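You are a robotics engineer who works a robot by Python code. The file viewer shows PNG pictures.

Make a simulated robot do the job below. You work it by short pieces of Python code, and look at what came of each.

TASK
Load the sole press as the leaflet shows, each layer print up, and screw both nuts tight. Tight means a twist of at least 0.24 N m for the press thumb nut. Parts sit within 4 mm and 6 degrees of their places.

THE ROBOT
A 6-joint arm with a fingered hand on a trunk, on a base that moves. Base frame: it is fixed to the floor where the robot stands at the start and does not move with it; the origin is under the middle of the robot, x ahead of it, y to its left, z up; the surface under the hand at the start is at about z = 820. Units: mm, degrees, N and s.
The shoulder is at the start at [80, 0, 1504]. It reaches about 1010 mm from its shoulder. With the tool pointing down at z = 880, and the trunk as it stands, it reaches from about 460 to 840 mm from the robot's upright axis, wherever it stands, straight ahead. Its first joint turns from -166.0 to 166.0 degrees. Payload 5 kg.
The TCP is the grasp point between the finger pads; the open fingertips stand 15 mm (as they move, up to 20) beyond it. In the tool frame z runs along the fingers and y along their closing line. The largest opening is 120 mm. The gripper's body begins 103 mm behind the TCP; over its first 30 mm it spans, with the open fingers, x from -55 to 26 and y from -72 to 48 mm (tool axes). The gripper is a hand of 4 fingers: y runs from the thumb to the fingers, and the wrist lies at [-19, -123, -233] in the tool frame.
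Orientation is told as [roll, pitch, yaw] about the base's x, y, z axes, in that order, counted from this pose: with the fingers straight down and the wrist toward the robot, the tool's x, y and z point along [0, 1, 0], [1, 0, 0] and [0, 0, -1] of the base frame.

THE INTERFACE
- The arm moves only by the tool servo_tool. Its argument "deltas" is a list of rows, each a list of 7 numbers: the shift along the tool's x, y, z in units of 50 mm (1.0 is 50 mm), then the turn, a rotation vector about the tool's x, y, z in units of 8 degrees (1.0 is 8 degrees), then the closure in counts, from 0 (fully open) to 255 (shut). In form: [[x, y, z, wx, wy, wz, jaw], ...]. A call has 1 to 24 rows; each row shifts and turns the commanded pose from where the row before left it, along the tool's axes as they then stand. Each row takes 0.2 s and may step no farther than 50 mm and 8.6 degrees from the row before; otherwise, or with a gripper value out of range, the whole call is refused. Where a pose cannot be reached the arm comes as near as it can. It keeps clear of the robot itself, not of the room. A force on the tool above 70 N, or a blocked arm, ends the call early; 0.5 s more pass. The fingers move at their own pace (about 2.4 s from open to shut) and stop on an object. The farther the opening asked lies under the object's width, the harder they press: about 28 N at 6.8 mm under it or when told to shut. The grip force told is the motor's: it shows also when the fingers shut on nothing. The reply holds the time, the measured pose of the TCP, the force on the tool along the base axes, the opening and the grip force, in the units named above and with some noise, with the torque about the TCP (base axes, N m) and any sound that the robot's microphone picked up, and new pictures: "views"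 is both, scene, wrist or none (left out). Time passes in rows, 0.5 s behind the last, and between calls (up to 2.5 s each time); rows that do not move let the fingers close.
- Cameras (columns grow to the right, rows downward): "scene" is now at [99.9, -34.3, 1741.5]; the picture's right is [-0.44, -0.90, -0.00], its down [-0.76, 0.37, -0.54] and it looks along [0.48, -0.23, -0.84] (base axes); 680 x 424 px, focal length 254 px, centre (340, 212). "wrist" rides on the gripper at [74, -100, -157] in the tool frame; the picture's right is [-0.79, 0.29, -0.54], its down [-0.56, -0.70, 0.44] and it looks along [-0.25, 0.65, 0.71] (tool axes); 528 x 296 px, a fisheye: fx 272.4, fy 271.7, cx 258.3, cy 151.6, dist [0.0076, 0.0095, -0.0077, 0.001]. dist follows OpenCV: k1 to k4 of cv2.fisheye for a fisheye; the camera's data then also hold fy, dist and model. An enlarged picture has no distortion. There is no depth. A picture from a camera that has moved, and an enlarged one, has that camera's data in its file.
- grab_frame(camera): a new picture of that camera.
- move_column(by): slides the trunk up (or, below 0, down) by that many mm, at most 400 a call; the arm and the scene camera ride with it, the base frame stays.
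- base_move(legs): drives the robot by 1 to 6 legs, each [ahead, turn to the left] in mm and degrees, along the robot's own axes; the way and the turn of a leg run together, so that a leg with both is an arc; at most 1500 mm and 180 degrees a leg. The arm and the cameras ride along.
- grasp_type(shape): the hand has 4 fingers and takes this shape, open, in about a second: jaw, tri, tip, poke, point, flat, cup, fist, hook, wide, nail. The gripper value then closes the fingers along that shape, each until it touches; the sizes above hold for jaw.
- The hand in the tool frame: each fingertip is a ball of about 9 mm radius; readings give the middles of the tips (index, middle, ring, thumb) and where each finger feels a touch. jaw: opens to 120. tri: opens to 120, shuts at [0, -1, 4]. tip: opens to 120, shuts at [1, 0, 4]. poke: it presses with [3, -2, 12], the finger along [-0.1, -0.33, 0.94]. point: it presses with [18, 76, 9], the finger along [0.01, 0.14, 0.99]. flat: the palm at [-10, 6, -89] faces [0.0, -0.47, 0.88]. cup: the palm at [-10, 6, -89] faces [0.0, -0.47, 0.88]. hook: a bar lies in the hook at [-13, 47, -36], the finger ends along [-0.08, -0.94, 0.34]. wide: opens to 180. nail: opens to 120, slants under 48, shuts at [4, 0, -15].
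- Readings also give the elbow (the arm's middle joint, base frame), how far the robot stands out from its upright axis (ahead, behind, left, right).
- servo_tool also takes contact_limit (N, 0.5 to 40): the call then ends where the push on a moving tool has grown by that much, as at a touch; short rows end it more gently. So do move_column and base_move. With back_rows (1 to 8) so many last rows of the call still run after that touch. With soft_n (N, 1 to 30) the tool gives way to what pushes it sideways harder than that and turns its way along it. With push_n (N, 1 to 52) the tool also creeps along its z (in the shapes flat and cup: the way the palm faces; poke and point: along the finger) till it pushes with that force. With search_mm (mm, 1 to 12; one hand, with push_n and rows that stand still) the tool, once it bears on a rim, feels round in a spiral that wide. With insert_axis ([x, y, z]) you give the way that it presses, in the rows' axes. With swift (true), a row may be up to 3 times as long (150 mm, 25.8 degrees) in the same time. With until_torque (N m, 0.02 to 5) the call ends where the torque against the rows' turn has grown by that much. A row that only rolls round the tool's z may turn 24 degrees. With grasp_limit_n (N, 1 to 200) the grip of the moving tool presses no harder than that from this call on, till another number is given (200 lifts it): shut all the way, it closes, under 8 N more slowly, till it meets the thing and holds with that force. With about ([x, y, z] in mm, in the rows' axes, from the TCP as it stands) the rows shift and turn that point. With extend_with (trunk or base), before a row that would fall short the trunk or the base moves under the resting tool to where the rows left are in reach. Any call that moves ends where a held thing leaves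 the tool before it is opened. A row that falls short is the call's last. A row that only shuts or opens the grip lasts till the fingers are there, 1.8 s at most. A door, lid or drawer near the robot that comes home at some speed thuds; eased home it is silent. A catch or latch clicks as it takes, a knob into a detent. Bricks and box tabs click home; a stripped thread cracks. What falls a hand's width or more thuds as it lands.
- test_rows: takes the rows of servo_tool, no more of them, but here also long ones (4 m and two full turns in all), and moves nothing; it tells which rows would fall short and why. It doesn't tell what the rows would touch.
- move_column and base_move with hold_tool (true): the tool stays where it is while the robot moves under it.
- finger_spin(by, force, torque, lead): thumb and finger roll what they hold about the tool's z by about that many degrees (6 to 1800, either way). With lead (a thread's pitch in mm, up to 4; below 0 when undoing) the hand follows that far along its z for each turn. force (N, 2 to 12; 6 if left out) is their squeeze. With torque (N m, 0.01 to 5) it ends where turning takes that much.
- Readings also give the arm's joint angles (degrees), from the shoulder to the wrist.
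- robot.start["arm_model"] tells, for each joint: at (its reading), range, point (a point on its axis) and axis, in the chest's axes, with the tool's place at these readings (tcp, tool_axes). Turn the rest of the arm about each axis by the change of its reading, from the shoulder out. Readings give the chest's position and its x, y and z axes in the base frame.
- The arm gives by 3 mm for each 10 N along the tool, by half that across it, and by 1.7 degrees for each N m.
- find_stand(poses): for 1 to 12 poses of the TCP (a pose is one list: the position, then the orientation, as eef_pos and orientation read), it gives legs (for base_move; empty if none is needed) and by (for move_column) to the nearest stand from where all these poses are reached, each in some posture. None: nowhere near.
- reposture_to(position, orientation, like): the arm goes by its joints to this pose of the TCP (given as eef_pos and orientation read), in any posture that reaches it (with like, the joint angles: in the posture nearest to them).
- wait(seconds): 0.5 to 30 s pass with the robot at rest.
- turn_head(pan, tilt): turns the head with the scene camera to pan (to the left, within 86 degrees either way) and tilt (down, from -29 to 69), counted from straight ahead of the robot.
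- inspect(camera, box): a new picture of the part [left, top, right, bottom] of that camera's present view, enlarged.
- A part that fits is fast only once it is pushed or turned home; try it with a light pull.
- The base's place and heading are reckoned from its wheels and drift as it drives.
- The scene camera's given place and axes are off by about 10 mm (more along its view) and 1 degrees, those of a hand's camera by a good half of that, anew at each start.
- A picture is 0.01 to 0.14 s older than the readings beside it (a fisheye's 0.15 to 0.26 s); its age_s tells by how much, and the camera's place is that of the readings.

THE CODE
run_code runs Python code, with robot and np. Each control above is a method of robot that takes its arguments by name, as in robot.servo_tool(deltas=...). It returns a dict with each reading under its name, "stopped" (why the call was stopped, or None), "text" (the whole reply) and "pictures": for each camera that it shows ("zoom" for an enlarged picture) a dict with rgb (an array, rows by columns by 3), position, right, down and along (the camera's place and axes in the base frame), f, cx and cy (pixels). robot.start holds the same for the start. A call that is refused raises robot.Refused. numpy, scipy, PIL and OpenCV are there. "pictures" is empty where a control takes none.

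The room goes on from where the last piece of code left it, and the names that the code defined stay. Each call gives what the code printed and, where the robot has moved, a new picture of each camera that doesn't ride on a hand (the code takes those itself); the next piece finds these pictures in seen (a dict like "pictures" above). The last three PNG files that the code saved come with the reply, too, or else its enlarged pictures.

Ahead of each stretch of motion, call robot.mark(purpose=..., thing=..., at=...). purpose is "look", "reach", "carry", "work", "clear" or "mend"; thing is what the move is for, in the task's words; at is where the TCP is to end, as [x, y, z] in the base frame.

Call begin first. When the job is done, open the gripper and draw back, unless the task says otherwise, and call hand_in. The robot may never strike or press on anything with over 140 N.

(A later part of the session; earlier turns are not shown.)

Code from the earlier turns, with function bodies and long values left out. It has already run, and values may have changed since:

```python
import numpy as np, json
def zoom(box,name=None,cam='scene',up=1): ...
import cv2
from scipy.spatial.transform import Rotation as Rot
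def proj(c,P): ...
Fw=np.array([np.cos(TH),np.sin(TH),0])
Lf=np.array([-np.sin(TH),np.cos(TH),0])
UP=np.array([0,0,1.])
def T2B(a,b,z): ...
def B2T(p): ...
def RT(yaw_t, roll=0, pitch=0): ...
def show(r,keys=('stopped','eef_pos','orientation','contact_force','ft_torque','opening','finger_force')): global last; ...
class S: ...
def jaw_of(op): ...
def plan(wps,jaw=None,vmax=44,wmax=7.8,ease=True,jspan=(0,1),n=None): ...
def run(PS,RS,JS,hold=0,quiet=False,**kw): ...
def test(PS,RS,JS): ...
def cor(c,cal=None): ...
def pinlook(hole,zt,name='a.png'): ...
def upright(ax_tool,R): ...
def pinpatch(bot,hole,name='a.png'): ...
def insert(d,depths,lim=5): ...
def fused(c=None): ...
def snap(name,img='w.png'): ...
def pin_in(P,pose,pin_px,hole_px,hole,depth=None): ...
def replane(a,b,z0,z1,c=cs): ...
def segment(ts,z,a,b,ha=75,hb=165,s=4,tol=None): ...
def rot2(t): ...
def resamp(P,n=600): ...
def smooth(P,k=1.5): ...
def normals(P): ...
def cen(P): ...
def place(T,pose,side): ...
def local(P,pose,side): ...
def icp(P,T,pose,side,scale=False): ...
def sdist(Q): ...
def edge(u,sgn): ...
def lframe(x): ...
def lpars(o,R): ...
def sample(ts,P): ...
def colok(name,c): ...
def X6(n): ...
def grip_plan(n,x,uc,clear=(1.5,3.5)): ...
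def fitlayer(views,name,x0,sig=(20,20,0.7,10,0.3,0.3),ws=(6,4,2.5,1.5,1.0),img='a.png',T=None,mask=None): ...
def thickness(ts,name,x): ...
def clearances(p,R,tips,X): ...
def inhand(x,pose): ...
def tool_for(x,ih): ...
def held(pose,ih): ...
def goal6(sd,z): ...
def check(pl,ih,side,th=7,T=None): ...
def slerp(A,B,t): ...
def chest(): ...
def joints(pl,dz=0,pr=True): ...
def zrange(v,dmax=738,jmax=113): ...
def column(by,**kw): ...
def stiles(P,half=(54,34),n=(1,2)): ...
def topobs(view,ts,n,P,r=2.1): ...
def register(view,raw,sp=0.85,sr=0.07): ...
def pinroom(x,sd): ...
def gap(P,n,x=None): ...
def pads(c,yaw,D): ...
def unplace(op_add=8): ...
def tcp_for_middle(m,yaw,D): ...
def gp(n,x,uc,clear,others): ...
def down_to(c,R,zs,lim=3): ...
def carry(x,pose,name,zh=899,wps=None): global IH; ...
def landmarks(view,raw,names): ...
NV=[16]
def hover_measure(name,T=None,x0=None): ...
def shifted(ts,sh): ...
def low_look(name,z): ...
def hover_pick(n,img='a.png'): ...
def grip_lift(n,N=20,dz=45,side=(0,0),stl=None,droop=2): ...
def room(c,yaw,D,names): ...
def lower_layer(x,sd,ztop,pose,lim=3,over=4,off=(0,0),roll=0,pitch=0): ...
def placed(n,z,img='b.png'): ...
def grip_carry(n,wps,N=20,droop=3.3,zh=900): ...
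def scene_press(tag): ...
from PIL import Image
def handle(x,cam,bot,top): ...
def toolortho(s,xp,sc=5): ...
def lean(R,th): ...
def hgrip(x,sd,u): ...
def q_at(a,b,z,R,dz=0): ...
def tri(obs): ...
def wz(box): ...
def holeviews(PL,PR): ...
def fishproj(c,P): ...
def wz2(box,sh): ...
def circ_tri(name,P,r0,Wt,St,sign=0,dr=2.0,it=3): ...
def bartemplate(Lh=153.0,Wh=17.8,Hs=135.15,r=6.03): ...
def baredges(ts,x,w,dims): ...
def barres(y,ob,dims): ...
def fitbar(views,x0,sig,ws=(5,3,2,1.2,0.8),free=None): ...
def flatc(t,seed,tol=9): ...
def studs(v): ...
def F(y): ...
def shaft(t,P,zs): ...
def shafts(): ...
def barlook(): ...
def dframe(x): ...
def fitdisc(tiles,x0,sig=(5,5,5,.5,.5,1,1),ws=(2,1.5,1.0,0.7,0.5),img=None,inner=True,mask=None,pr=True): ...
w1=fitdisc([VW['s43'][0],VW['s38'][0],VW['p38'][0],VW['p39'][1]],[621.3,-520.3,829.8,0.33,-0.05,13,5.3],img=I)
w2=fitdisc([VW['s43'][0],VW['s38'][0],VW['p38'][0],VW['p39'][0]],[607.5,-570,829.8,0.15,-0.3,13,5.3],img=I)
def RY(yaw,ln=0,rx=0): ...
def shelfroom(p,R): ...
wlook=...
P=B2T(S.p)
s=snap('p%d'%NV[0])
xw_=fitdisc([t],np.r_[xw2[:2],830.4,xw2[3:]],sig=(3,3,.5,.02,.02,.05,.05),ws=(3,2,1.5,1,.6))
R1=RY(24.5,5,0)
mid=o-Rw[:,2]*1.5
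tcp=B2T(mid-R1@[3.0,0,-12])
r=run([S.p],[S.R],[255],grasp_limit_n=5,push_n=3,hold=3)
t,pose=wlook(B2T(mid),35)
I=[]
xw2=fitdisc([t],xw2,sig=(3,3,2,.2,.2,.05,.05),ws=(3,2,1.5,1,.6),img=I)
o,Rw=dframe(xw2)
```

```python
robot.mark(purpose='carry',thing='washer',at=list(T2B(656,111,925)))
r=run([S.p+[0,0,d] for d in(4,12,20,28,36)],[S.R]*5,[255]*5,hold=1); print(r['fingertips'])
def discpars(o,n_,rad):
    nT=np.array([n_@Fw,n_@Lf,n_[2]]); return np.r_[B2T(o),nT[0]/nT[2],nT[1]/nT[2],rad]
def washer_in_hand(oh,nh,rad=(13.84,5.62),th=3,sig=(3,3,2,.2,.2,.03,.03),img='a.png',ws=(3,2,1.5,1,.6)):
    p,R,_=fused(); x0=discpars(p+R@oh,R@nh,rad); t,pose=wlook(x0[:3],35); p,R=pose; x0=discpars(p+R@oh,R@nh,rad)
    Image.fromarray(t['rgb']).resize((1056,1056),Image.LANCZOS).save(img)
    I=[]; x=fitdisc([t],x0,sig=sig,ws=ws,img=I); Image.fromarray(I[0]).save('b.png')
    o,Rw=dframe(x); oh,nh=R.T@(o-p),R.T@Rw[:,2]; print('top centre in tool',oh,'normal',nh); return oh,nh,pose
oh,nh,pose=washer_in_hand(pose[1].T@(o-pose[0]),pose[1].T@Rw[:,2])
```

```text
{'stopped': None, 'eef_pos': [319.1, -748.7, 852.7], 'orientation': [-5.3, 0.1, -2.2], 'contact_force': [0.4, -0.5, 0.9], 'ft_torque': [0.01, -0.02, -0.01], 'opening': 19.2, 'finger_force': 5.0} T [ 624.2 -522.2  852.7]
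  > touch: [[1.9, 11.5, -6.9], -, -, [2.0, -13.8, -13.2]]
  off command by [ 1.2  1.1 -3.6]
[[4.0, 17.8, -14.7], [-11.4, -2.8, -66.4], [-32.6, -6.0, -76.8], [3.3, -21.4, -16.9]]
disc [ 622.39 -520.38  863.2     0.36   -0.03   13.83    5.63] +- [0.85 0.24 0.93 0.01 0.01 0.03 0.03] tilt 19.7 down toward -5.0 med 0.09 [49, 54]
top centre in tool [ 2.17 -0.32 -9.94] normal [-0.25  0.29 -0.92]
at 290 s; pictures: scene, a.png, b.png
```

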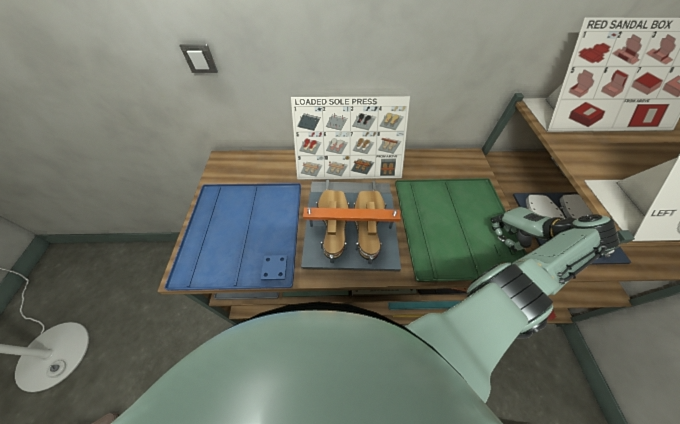

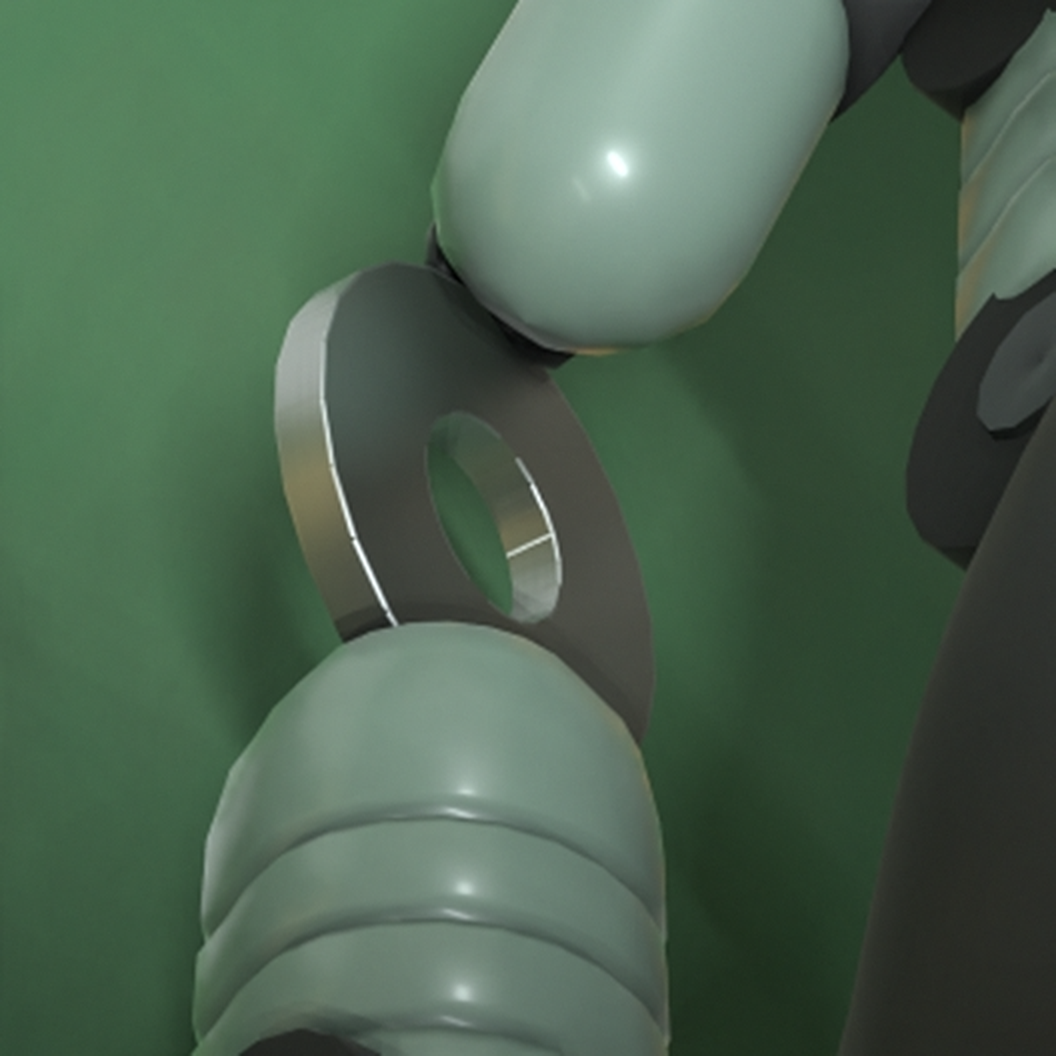

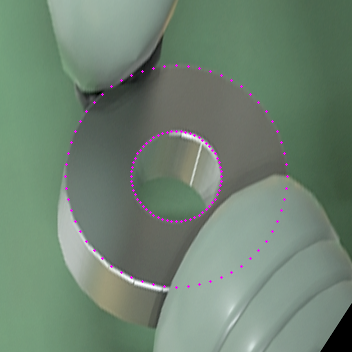

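```python
def level(yaw,nh):
    """tool orientation at about this yaw that makes the in-hand normal nh vertical"""
    R=RT(yaw); v=R@nh; ax=np.cross(v,UP); return Rot.from_rotvec(ax/np.linalg.norm(ax)*np.arccos(np.clip(v@UP,-1,1))).as_matrix()@R
SL,SR=np.array([656.2,111.1,942.6]),np.array([659.5,-159.2,942.6])
Cs=cor(robot.grab_frame(camera='scene')['pictures']['scene'])['position']
for Sx in(SR,SL):
  for yaw in(-90,-60,30,45,60,75,90):
    R=level(yaw,nh); p=T2B(*(Sx+[0,0,12]))-R@oh; los=R.T@(Cs-p); los/=-los[2]
    print(yaw,q_at(*B2T(p),R),'sight at z=-100',(los[:2]*100).round(),'wrist',B2T(p+R@[-19,-123,-233]).round())
```

```text
-90 (array([   1.,   25.,   91.,  -63., -115.,   56.]), np.float64(0.0)) sight at z=-100 [-115.    2.] wrist [ 690.   24. 1130.]
-60 (array([  2.,  13., 110., -53., -96.,  36.]), np.float64(0.0)) sight at z=-100 [-76. -29.] wrist [ 595.   15. 1130.]
30 (array([ 38.,   9., 116.,  42., -85., -59.]), np.float64(0.0)) sight at z=-100 [ 24. -13.] wrist [ 485. -224. 1130.]
45 (array([ 41.,  14., 108.,  52., -94., -71.]), np.float64(0.0)) sight at z=-100 [34.  0.] wrist [ 508. -267. 1130.]
60 (array([  42.,   21.,   99.,   58., -104.,  -81.]), np.float64(0.0)) sight at z=-100 [41. 16.] wrist [ 541. -303. 1130.]
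75 (array([  41.,   27.,   89.,   62., -113.,  -92.]), np.float64(0.0)) sight at z=-100 [44. 34.] wrist [ 582. -328. 1130.]
90 (array([  39.,   33.,   77.,   62., -121., -103.]), np.float64(0.0)) sight at z=-100 [44. 54.] wrist [ 629. -343. 1130.]
-90 (array([ -26.,   35.,   75.,  -61., -134.,   78.]), np.float64(0.0)) sight at z=-100 [-132.   60.] wrist [ 687.  294. 1130.]
-60 (array([ -30.,   23.,   95.,  -64., -117.,   55.]), np.float64(0.0)) sight at z=-100 [-114.    8.] wrist [ 591.  285. 1130.]
30 (array([ -4.,  -1., 128.,  10., -72., -27.]), np.float64(0.0)) sight at z=-100 [ -6. -31.] wrist [ 482.   46. 1130.]
45 (array([  4.,   1., 125.,  28., -77., -45.]), np.float64(0.0)) sight at z=-100 [  8. -24.] wrist [ 505.    3. 1130.]
60 (array([  9.,   6., 119.,  42., -86., -59.]), np.float64(0.0)) sight at z=-100 [ 21. -14.] wrist [ 538.  -32. 1130.]
75 (array([ 12.,  12., 112.,  52., -96., -70.]), np.float64(0.0)) sight at z=-100 [30. -1.] wrist [ 579.  -58. 1130.]
90 (array([  13.,   18.,  103.,   59., -105.,  -80.]), np.float64(0.0)) sight at z=-100 [38. 14.] wrist [ 625.  -72. 1130.]
at 290 s; pictures: none, as the robot has not moved
```

```python
S.p=S.p+0.6*(pose[0]-S.p); P=B2T(S.p); R0_=S.R.copy(); R1=level(60,nh); hp=T2B(*(SR+[0,0,12]))-R1@oh; H=B2T(hp); print(H)
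pl=plan([(T2B(630,-470,895),slerp(R0_,R1,0.08)),(T2B(645,-320,950),slerp(R0_,R1,0.6)),(T2B(H[0]-2,H[1]-35,H[2]+9),R1),(hp,R1)],vmax=34,wmax=6)
t=test(*pl); print(len(pl[0]),t); _=joints(pl); print([tuple(shelfroom(p_,R_).values()) for p_,R_ in zip(*pl[:2])][:6])
robot.mark(purpose='carry',thing='washer',at=list(hp-[0,0,25]))
if 'every row' in t:
    r=run(*pl,hold=3)
    oh,nh,pose=washer_in_hand(oh,nh)
    st=cor(stiles([T2B(*(SR+[0,0,4]))],half=(22,14))[0]); Image.fromarray(st['rgb']).resize((1360,848),Image.LANCZOS).save('w.png')
```

```text
[ 665.03 -158.78  946.07]
13 every row is in reach
fingertips at the last pose, as now bent (base frame): [[527.0, -430.0, 965.0], [498.0, -452.0, 1010.0], [503.0, -471.0, 1023.0], [496.0, -452.0, 955.0]]
j6 [ -84  -90  -94  -98 -101 -103 -105 -106 -107 -107 -106 -105 -104] elbow min 44.0 err 0.0
[(np.float64(64.0), np.float64(87.0)), (np.float64(87.0), np.float64(114.0)), (np.float64(113.0), np.float64(137.0)), (np.float64(137.0), np.float64(159.0)), (np.float64(162.0), np.float64(179.0)), (np.float64(188.0), np.float64(198.0))]
{'stopped': None, 'eef_pos': [520.5, -444.7, 947.4], 'orientation': [-15.0, -17.2, 35.0], 'contact_force': [0.8, 0.4, -0.3], 'ft_torque': [-0.03, 0.04, 0.0], 'opening': 19.1, 'finger_force': 4.7} T [ 665.7 -159.9  947.4]
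  > touch: [[1.7, 12.4, -6.5], -, -, [2.2, -14.3, -14.1]]
  off command by [ 0.03 -1.31  1.33]
disc [ 660.31 -160.19  955.61    0.01   -0.     13.84    5.61] +- [1.02 0.42 0.57 0.   0.01 0.03 0.03] tilt 0.5 down toward -8.0 med 0.09 [53, 55]
top centre in tool [ 1.96 -0.14 -9.38] normal [-0.26  0.3  -0.92]
at 293 s; pictures: scene, a.png, b.png, w.png
```

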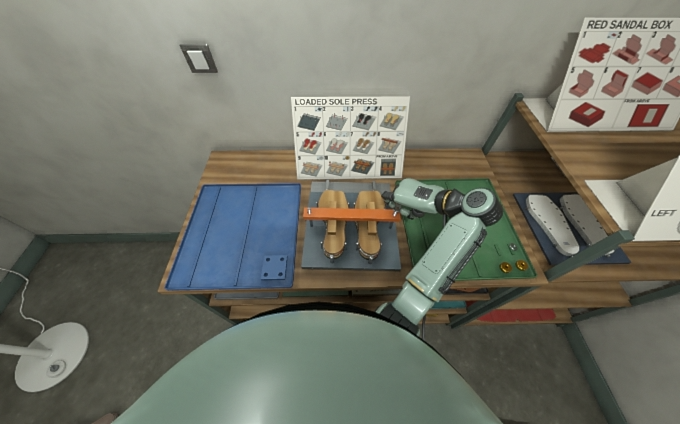

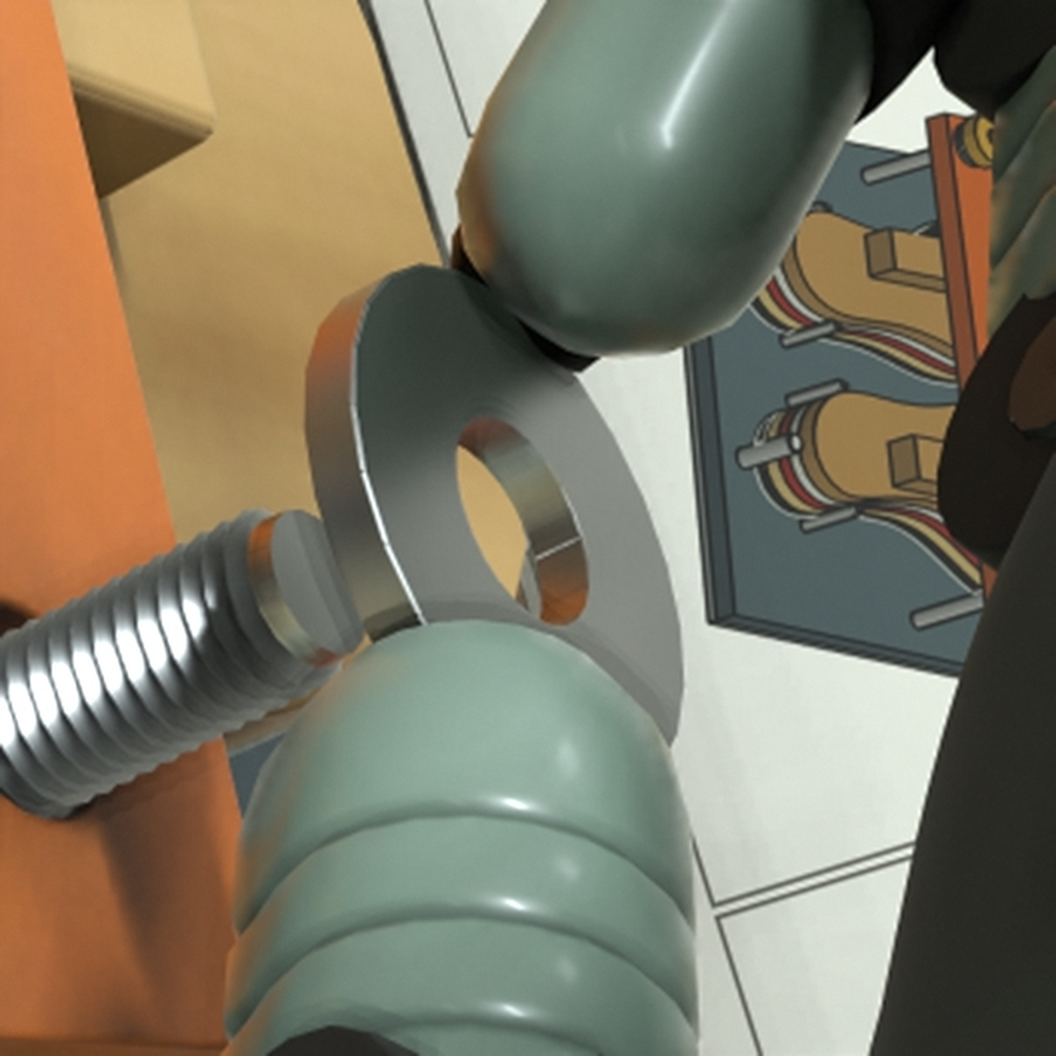

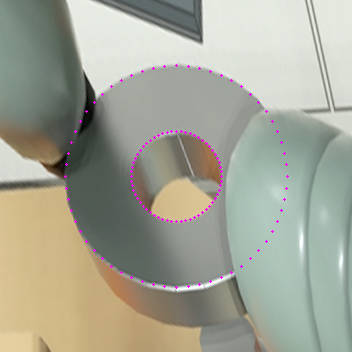

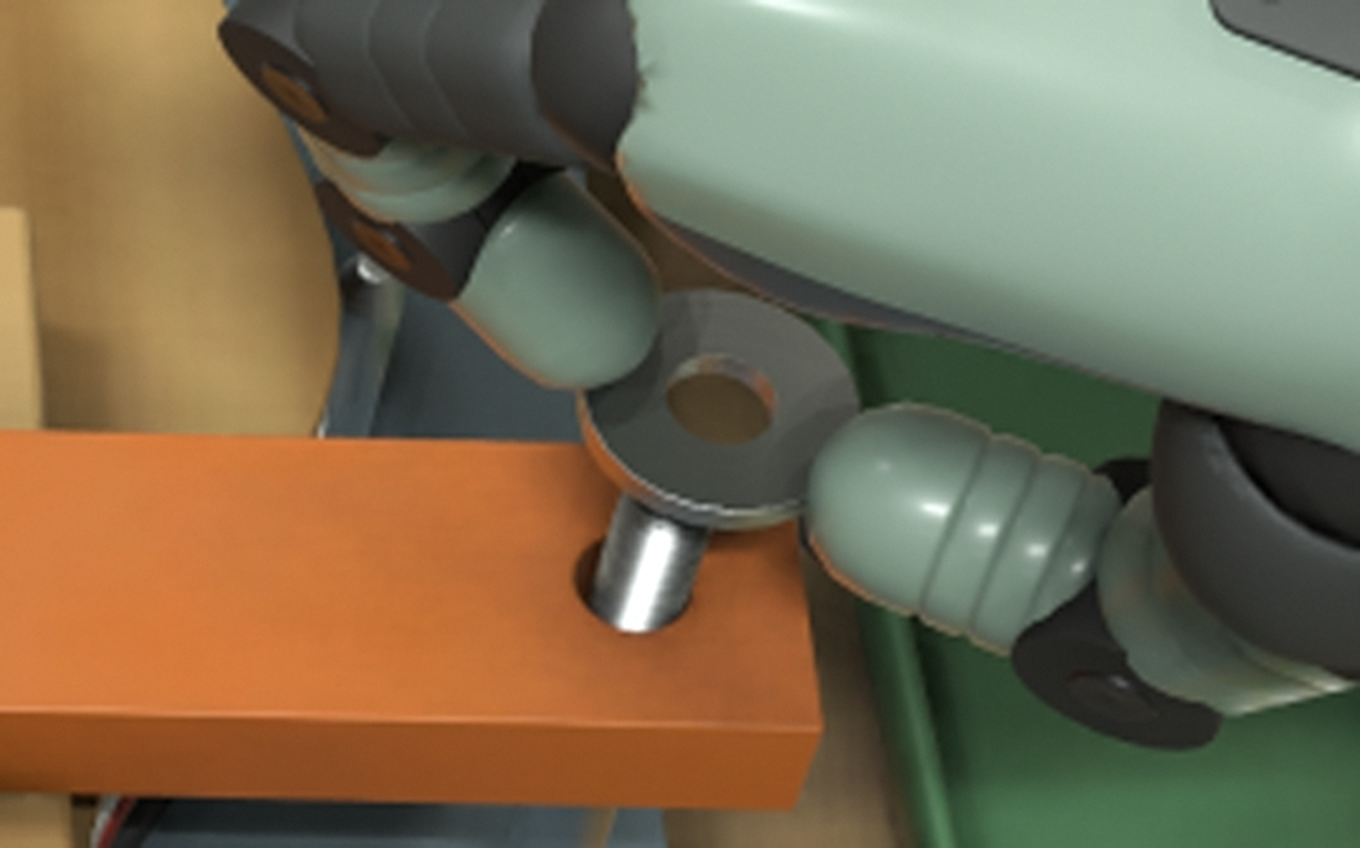

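```python
def over_stud(oh,nh,Sx,rad=(13.84,5.62),th=3,zs=np.arange(924,937,0.5),zsw=np.arange(925,939,0.5),show_=True):
    p,R,_=fused(); x0=discpars(p+R@oh,R@nh,rad); tw,pose=wlook(x0[:3]-[0,0,10],38); p,R=pose
    ts=cor(stiles([T2B(*(Sx+[0,0,4]))],half=(22,14))[0]); I=[]
    xw=fitdisc([tw],discpars(p+R@oh,R@nh,rad),sig=(2,2,.3,.05,.05,.03,.03),ws=(2,1.5,1,.6),img=I,pr=False)
    xs=fitdisc([ts],xw,sig=(3,3,.01,.002,.002,.2,.2),ws=(3,2,1.5,1,.7),img=I,pr=False)
    A=[];b=[]
    for t,x,zz in((tw,xw,zsw),(ts,xs,zs)):
        o,Rw=dframe(x); B=B2T(o-Rw[:,2]*th); d,w,nrm,k=shaft(t,B,zz); print('bottom centre',B,'stud off',round(d,2),'along',nrm,'width',round(w,2),k); A.append(nrm); b.append(d)
        C=B2T(t['position']); v=np.r_[(B-C)[:2],0]; v/=np.linalg.norm(v); n3=np.r_[nrm,0]
        Z,D=np.meshgrid(np.arange(B[2]+20,915,-1/8),np.arange(20,-20,-1/8),indexing='ij'); X=np.array([B[0],B[1],0])+D[...,None]*n3+Z[...,None]*[0,0,1]
        uv=proj(t,X@np.array([Fw,Lf,UP])).astype(np.float32); im=cv2.remap(t['rgb'],uv[...,0],uv[...,1],cv2.INTER_CUBIC)
        for q in(d-w/2,d+w/2): im[::4,int(round((20-q)*8))]=(255,0,255)
        im[::4,160]=(0,255,0); I.append(cv2.resize(im,(320,int(im.shape[0]))))
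    mv=np.linalg.solve(A,b); print('move',mv,'map says',Sx[:2]-B2T(dframe(xw)[0]-dframe(xw)[1][:,2]*th)[:2],Sx[:2]-B[:2])
    h=max(i.shape[0] for i in I); Image.fromarray(np.hstack([np.pad(i,((0,h-i.shape[0]),(0,0),(0,0))) for i in I])).save('b.png')
    return mv,xw,xs,tw,ts
mv,xw_,xs_,tw,ts=over_stud(oh,nh,SR)
xt=fitdisc([tw],np.r_[SR,0,0,4.0,1],sig=(3,3,.01,.001,.001,.1,.1),ws=(1.5,1,.7,.5),inner=False)
```

```text
bottom centre [ 660.35 -160.25  952.62] stud off 1.68 along [-0.37  0.93] width 9.75 28
bottom centre [ 660.15 -161.48  952.62] stud off 1.58 along [0.34 0.94] width 10.15 26
move [-0.17  1.74] map says [-0.85  1.05] [-0.65  2.28]
disc [ 658.35 -159.13  942.6     0.     -0.      3.95    1.  ] +- [0.09 0.09 0.01 0.   0.   0.05 0.1 ] tilt 0.0 down toward -11.0 med 0.09 [47]
at 293 s; pictures: b.png
```

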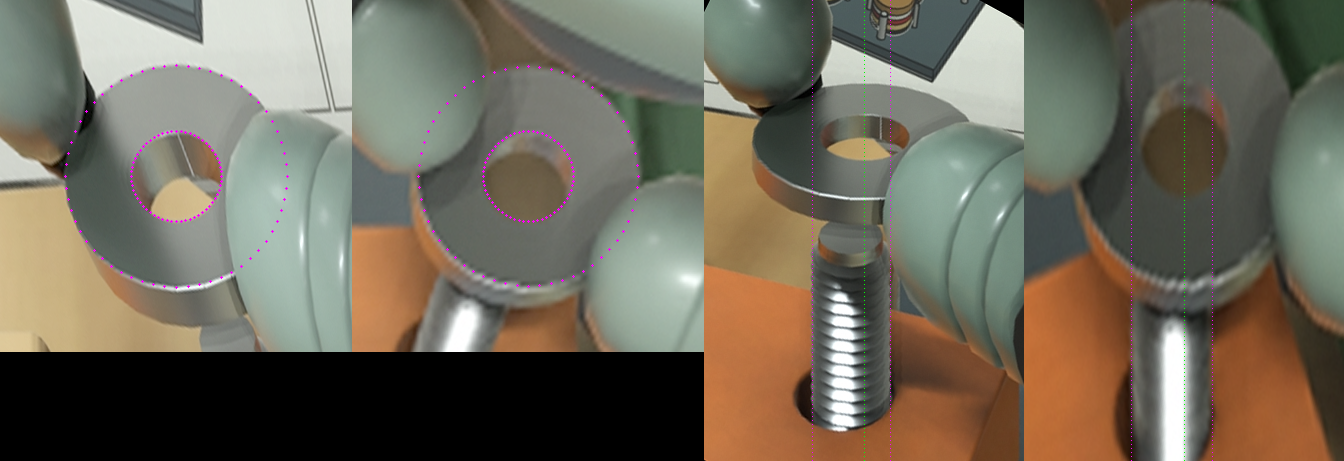

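```python
r=run([S.p+T2B(-0.3,1.4,-3),S.p+T2B(-0.35,1.7,-6.5)],[S.R]*2,[255]*2,hold=2)
mv,xw_,xs_,tw,ts=over_stud(oh,nh,SR,zs=np.arange(923,933,0.5),zsw=np.arange(924,936,0.5))
```

```text
{'stopped': None, 'eef_pos': [521.8, -442.3, 940.9], 'orientation': [-15.1, -17.2, 35.1], 'contact_force': [0.8, 0.1, 0.2], 'ft_torque': [0.0, 0.0, 0.03], 'opening': 19.1, 'finger_force': 4.6} T [ 665.7 -157.2  940.9]
  > touch: [[2.6, 11.9, -7.1], -, -, [1.9, -14.1, -14.5]]
  off command by [ 0.87 -0.58  1.33]
bottom centre [ 659.9  -158.78  946.01] stud off -0.4 along [-0.37  0.93] width 9.8 24
bottom centre [ 659.88 -159.15  946.01] stud off -0.5 along [0.34 0.94] width 10.3 20
move [-0.13 -0.48] map says [-0.4  -0.42] [-0.38 -0.05]
at 294 s; pictures: scene, b.png
```

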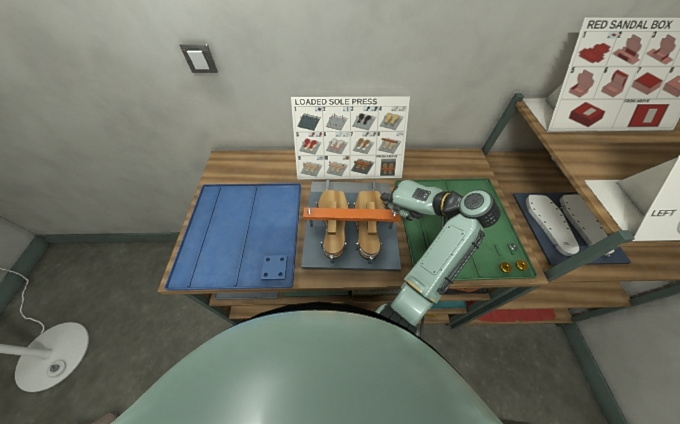

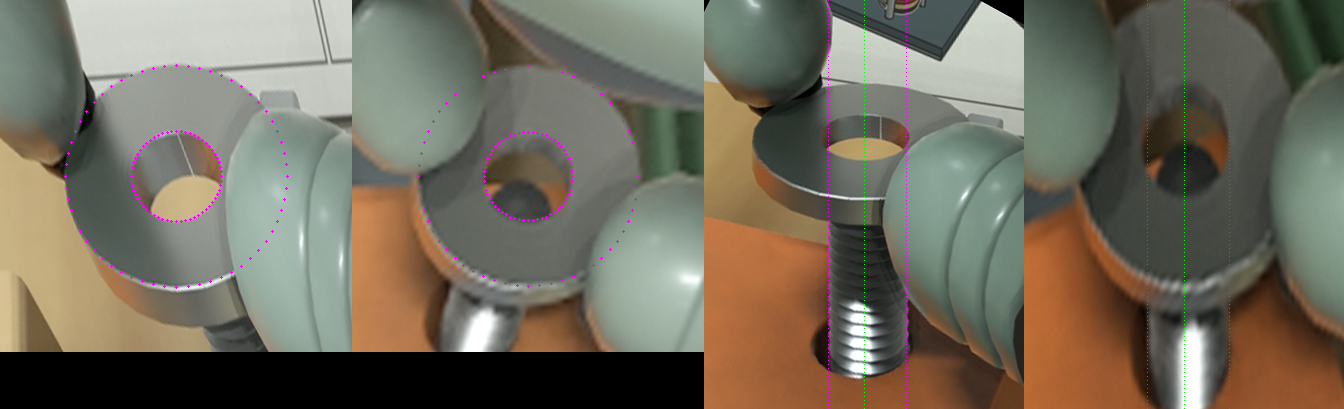

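```python
r=run([S.p+T2B(-0.15,-0.45,-d) for d in(2,4.5,7,10,13,16,18)],[S.R]*7,[255]*7,contact_limit=2)
tw,pose=wlook(SR-[0,0,10],38); Image.fromarray(tw['rgb']).resize((1056,1056),Image.LANCZOS).save('a.png')
```

```text
{'stopped': "stopped in row 7: the force on the tool changed by as much as was asked; the commanded pose now lies on the row's line, as far along as the tool got", 'eef_pos': [521.2, -443.1, 926.9], 'orientation': [-15.1, -17.1, 35.0], 'contact_force': [0.0, -0.2, 0.7], 'ft_torque': [0.0, 0.07, 0.01], 'opening': 19.0, 'finger_force': 5.5} T [ 665.6 -158.2  926.9]
  > touch: [[1.6, 12.2, -6.8], -, -, [3.0, -14.6, -14.1]]
at 296 s; pictures: scene, a.png
```

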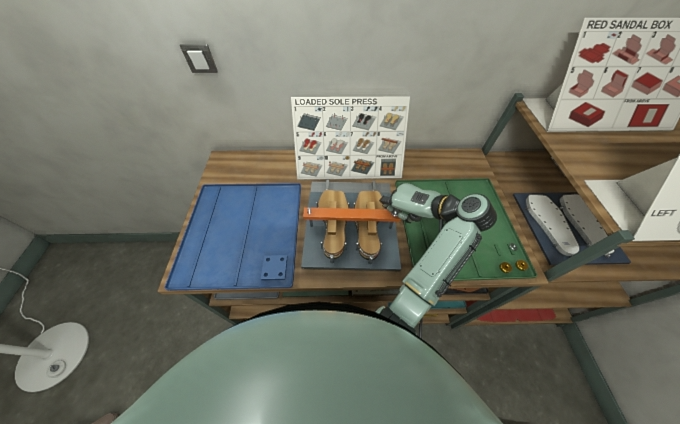

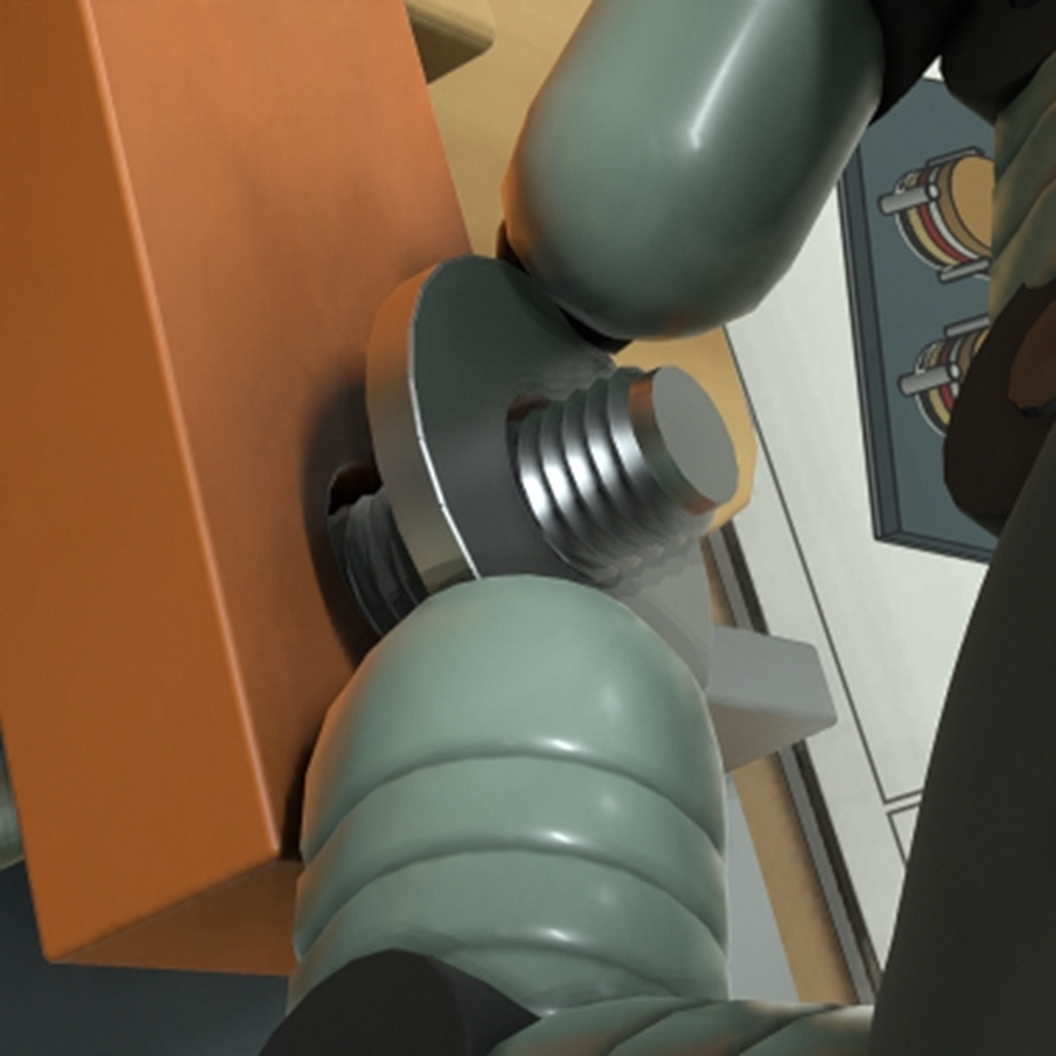

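```python
P=B2T(S.p); R0_=S.R.copy()
robot.mark(purpose='clear',thing='washer',at=list(T2B(P[0],P[1],962)))
r=run([S.p+[0,0,1.0]],[R0_],[jaw_of(38)])
r=run([S.p+[0,0,12],S.p+T2B(-1,-2,30),S.p+T2B(-3,-8,40)],[R0_]*3,[S.jaw]*3)
R1=RY(5,8,-1.5)
robot.mark(purpose='reach',thing='washer',at=list(T2B(w2[0],w2[1],864)))
r=robot.grasp_type(shape='tip'); show(r); S.jaw=0.
pl=plan([(T2B(640,-300,962),slerp(R0_,R1,0.5)),(T2B(615,-480,925),R1),(T2B(w2[0],w2[1]+8,885),R1),(T2B(w2[0]-0.5,w2[1]+1,865),R1)],jaw=jaw_of(35),jspan=(0,0.6))
t=test(*pl); print(len(pl[0]),t); _=joints(pl); print([tuple(map(int,shelfroom(p_,R_).values())) for p_,R_ in zip(*pl[:2])]); print(shelfroom(T2B(w2[0],w2[1],839),R1),q_at(w2[0],w2[1],839,R1))
st=cor(stiles([T2B(*(SR+[0,0,-14]))],half=(22,14))[0]); Image.fromarray(st['rgb']).save('w.png')
```

```text
{'stopped': None, 'eef_pos': [520.4, -442.4, 926.6], 'orientation': [-15.1, -17.1, 35.0], 'contact_force': [0.5, 0.5, 0.7], 'ft_torque': [-0.01, -0.02, 0.04], 'opening': 38.5, 'finger_force': 0.1} T [ 664.5 -157.9  926.6]
  > touch: [-, -, -, [10.5, -26.7, -8.1]]
  off command by [-0.8  0.7 -1.3]
{'stopped': None, 'eef_pos': [515.5, -448.0, 966.9], 'orientation': [-15.1, -17.2, 35.0], 'contact_force': [0.2, -0.2, 0.3], 'ft_torque': [-0.04, 0.0, -0.01], 'opening': 38.0, 'finger_force': 0.0} T [ 662.7 -165.1  966.9]
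{'stopped': None, 'eef_pos': [515.6, -448.1, 966.9], 'orientation': [-15.1, -17.2, 35.0], 'contact_force': [0.1, -0.7, -0.2], 'ft_torque': [-0.02, -0.03, -0.02], 'opening': 111.8, 'finger_force': 0.0} T [ 662.8 -165.2  966.9]
13 every row is in reach
fingertips at the last pose, as now bent (base frame): [[345.0, -807.0, 862.0], [278.0, -783.0, 921.0], [266.0, -800.0, 934.0], [220.0, -756.0, 860.0]]
j6 [-105 -104 -103 -101 -100  -98  -95  -92  -89  -85  -81  -76  -73] elbow min 49.0 err 0.0
[(348, 333), (325, 320), (300, 306), (272, 290), (242, 272), (215, 258), (187, 241), (155, 214), (120, 179), (82, 140), (44, 102), (22, 80), (18, 76)]
{'hand': np.float64(17.0), 'wrist_axis': np.float64(75.0)} (array([ 64.,  46.,  43.,  34., -69., -76.]), np.float64(0.0))
at 299 s; pictures: scene, w.png
```

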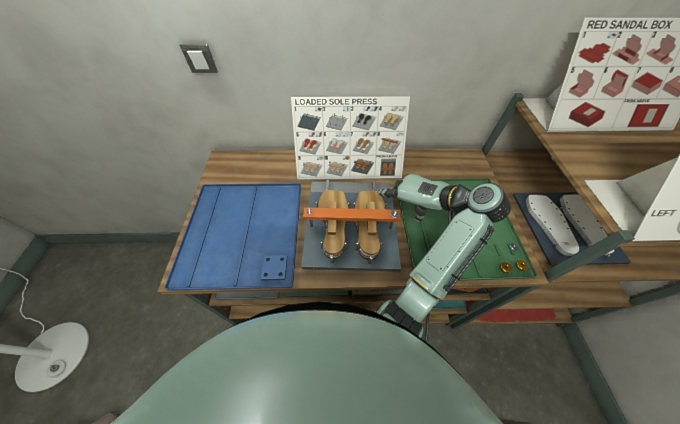

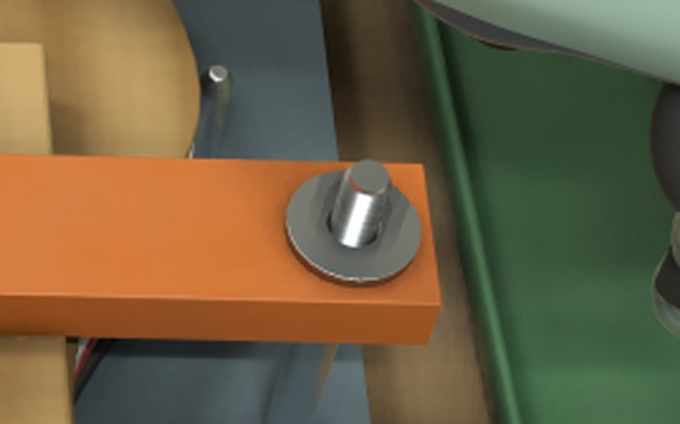

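```python
r=run(*pl,hold=2)
NV[0]+=1; s=snap('p%d'%NV[0]); print(r['fingertips'])
t,pose=wlook(w2[:3],35); Image.fromarray(t['rgb']).resize((1056,1056),Image.LANCZOS).save('a.png')
I=[]; xw_=fitdisc([t],np.r_[w2[:5],13.84,5.62],sig=(3,3,.6,.02,.02,.03,.03),ws=(3,2,1.5,1,.6),img=I); Image.fromarray(I[0]).save('b.png')
```

```text
{'stopped': None, 'eef_pos': [283.4, -782.6, 864.0], 'orientation': [-8.2, -1.3, -21.6], 'contact_force': [-0.3, -1.0, -0.2], 'ft_torque': [0.0, 0.0, -0.04], 'opening': 37.9, 'finger_force': 0.0} T [ 607.8 -568.6  864. ]
p45 pose T [ 608.1  -568.47  865.04] ori [-8.17 -1.31  5.35] minus command [ 0.69 -0.6   0.04] eef-cam [-0.6  -0.34 -2.08]
[[1.1, 26.8, 4.9], [-11.2, -4.4, -56.3], [-33.0, -7.8, -65.0], [0.2, -28.8, 2.5]]
disc [ 607.81 -569.51  830.55    0.03   -0.3    13.83    5.62] +- [0.34 0.27 0.53 0.01 0.01 0.03 0.03] tilt 16.9 down toward -85.0 med 0.05 [54, 59]
at 302 s; pictures: scene, w.png, a.png, b.png
```

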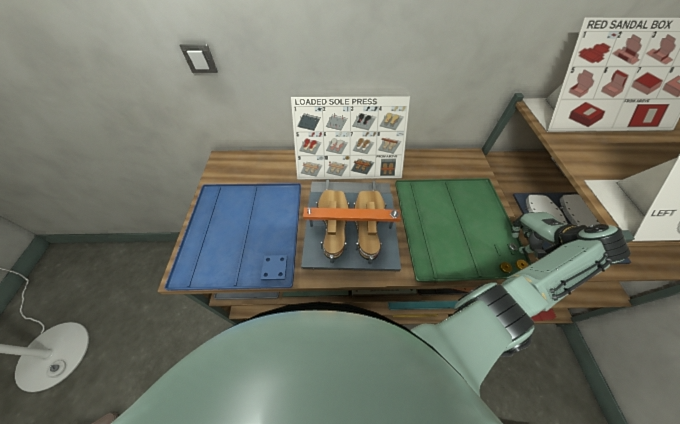

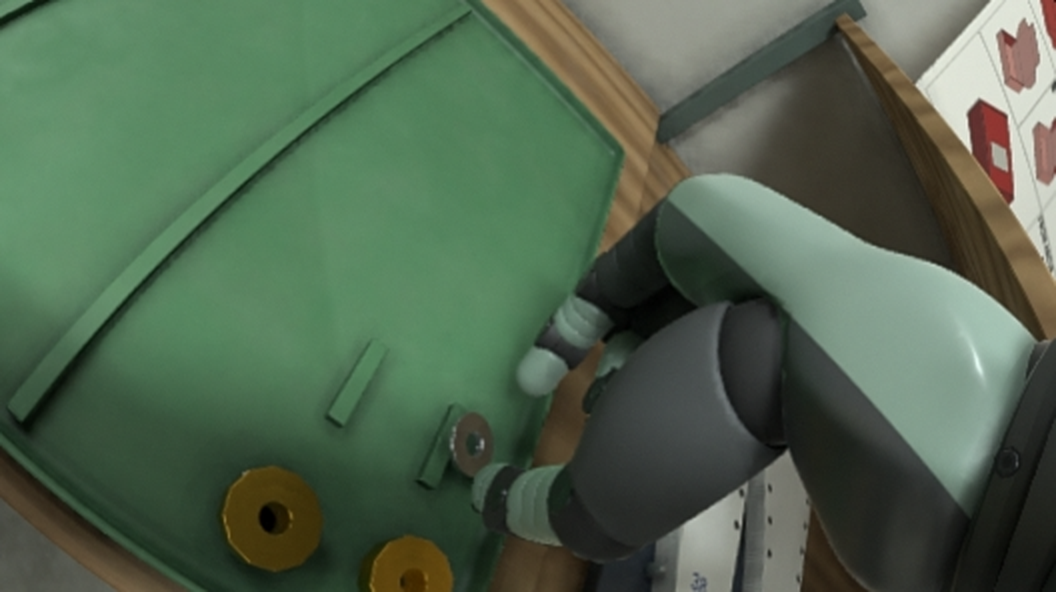

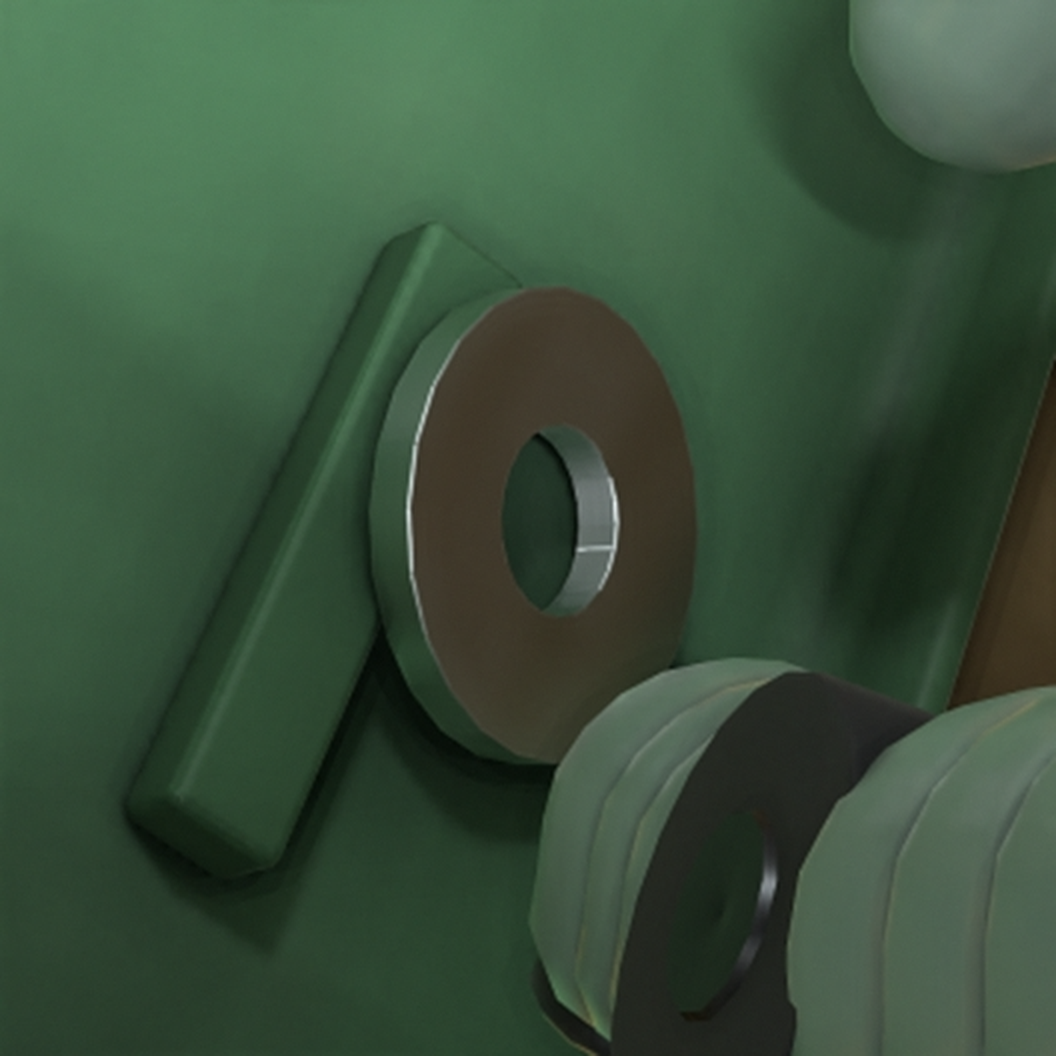

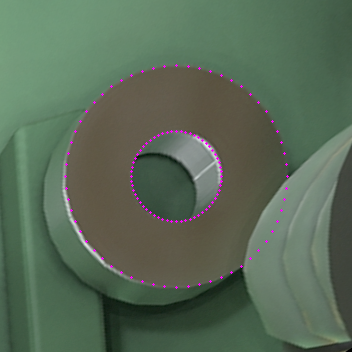

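```python
S.p=pose[0].copy(); R1=RY(5,8,-1.5)
o,Rw=dframe(xw_); mid=o-Rw[:,2]*0.7
tcp=B2T(mid-R1@[0.5,-0.3,9.3]); print(tcp)
robot.mark(purpose='reach',thing='washer',at=list(T2B(*tcp)))
r=down_to(tcp[:2],R1,(859,852,846,842.5,840.5,839,837.5),lim=2)
t,pose=wlook(B2T(mid),35); Image.fromarray(t['rgb']).resize((1056,1056),Image.LANCZOS).save('a.png')
I=[]; xw2=fitdisc([t],xw_,sig=(3,3,1,.02,.02,.03,.03),ws=(3,2,1.5,1,.6),img=I)
o,Rw=dframe(xw2); print('top centre in tool',pose[1].T@(o-pose[0]),pose[1].T@Rw[:,2],last['fingertips'])
```

```text
[ 607.78 -568.5   839.17]
{'stopped': "stopped in row 7: the force on the tool changed by as much as was asked; the commanded pose now lies on the row's line, as far along as the tool got", 'eef_pos': [282.4, -781.1, 840.9], 'orientation': [-8.3, -1.2, -21.6], 'contact_force': [0.0, 0.8, 1.8], 'ft_torque': [0.01, 0.05, 0.03], 'opening': 34.5, 'finger_force': 0.0} T [ 606.2 -567.8  840.9]
  > touch: [-, -, -, [5.3, -30.8, 15.6]]
z 840.662854905054
disc [ 607.29 -569.45  830.43    0.02   -0.3    13.84    5.61] +- [0.47 0.38 0.64 0.01 0.01 0.03 0.03] tilt 16.7 down toward -86.0 med 0.05 [60, 60]
top centre in tool [-0.11  0.83 10.38] [-0.42  0.01 -0.91] [[1.1, 26.8, 4.9], [-11.2, -4.4, -56.3], [-33.0, -7.8, -65.0], [-0.1, -27.1, 4.2]]
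at 304 s; pictures: scene, a.png
```

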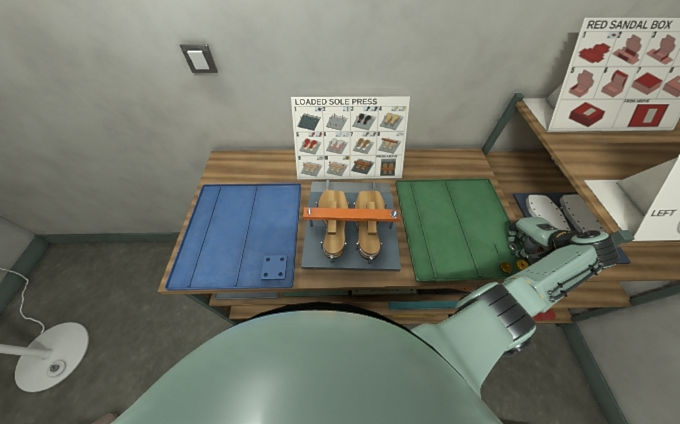

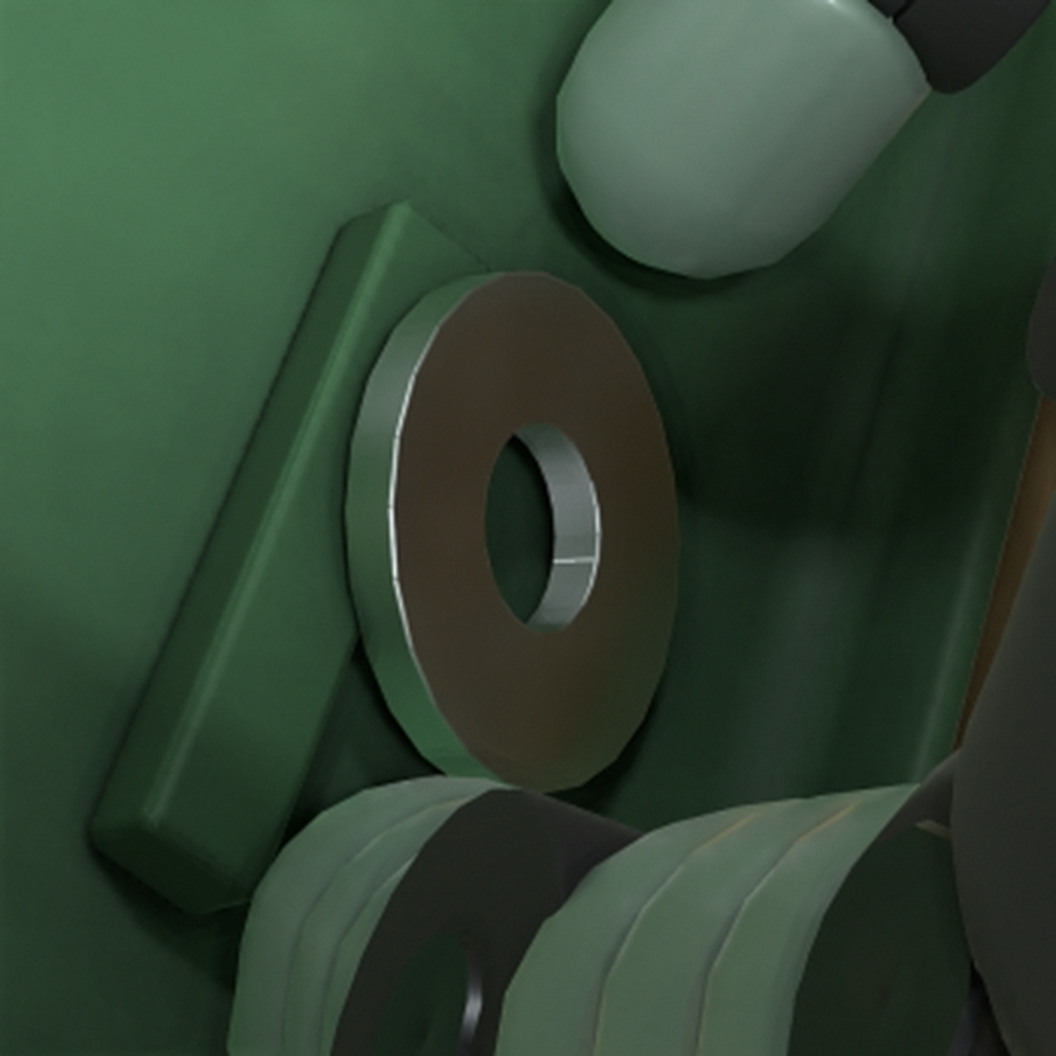

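```python
r=run([S.p],[S.R],[255],grasp_limit_n=5,push_n=3,hold=3); print(r['fingertips'])
oh,nh,pose=washer_in_hand(pose[1].T@(o-pose[0]),pose[1].T@Rw[:,2],img='w.png')
tt=r.get('touch') or [None]*4
if tt[0] is not None and tt[3] is not None:
    robot.mark(purpose='carry',thing='washer',at=list(T2B(656,111,935)))
    r=run([S.p+[0,0,3],S.p+[0,0,7],S.p+[0,0,10]],[S.R]*3,[255]*3,hold=3); print(r['fingertips'])
    oh,nh,pose=washer_in_hand(oh,nh)
```

```text
{'stopped': None, 'eef_pos': [284.9, -781.1, 842.6], 'orientation': [-8.3, -1.5, -21.5], 'contact_force': [0.3, -1.5, 5.6], 'ft_torque': [-0.06, -0.03, -0.02], 'opening': 15.5, 'finger_force': 5.0} T [ 608.5 -566.6  842.6]
  > touch: [[4.1, 14.2, 11.1], -, -, [3.6, -11.7, 11.6]]
[[1.8, 16.1, 3.8], [-11.8, -2.6, -66.3], [-33.2, -6.8, -74.0], [0.6, -11.2, 2.2]]
disc [ 608.35 -568.    832.      0.03   -0.29   13.84    5.63] +- [0.81 0.64 1.09 0.01 0.01 0.03 0.03] tilt 16.4 down toward -84.0 med 0.08 [42, 38]
top centre in tool [ 0.66 -0.49 10.58] normal [-0.42  0.03 -0.91]
{'stopped': 'stopped in row 4: the held thing left the tool; the commanded pose is now the measured one', 'eef_pos': [283.6, -780.7, 848.6], 'orientation': [-8.1, -1.4, -21.6], 'contact_force': [-0.2, -0.2, 0.1], 'ft_torque': [0.02, -0.04, 0.01], 'opening': 4.6, 'finger_force': 0.0} T [ 607.1 -566.9  848.6]
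[[2.6, 12.8, 4.8], [-12.5, -5.4, -55.4], [-33.4, -7.7, -65.5], [-0.1, -10.6, 2.6]]
disc [ 608.33 -566.26  839.18    0.13   -0.41   13.84    5.62] +- [1.01 0.78 1.35 0.01 0.01 0.03 0.03] tilt 23.3 down toward -72.0 med 0.18 [25, 30]
top centre in tool [1.84 1.14 9.73] normal [-0.51  0.11 -0.85]
at 308 s; pictures: scene, w.png, a.png, b.png
```

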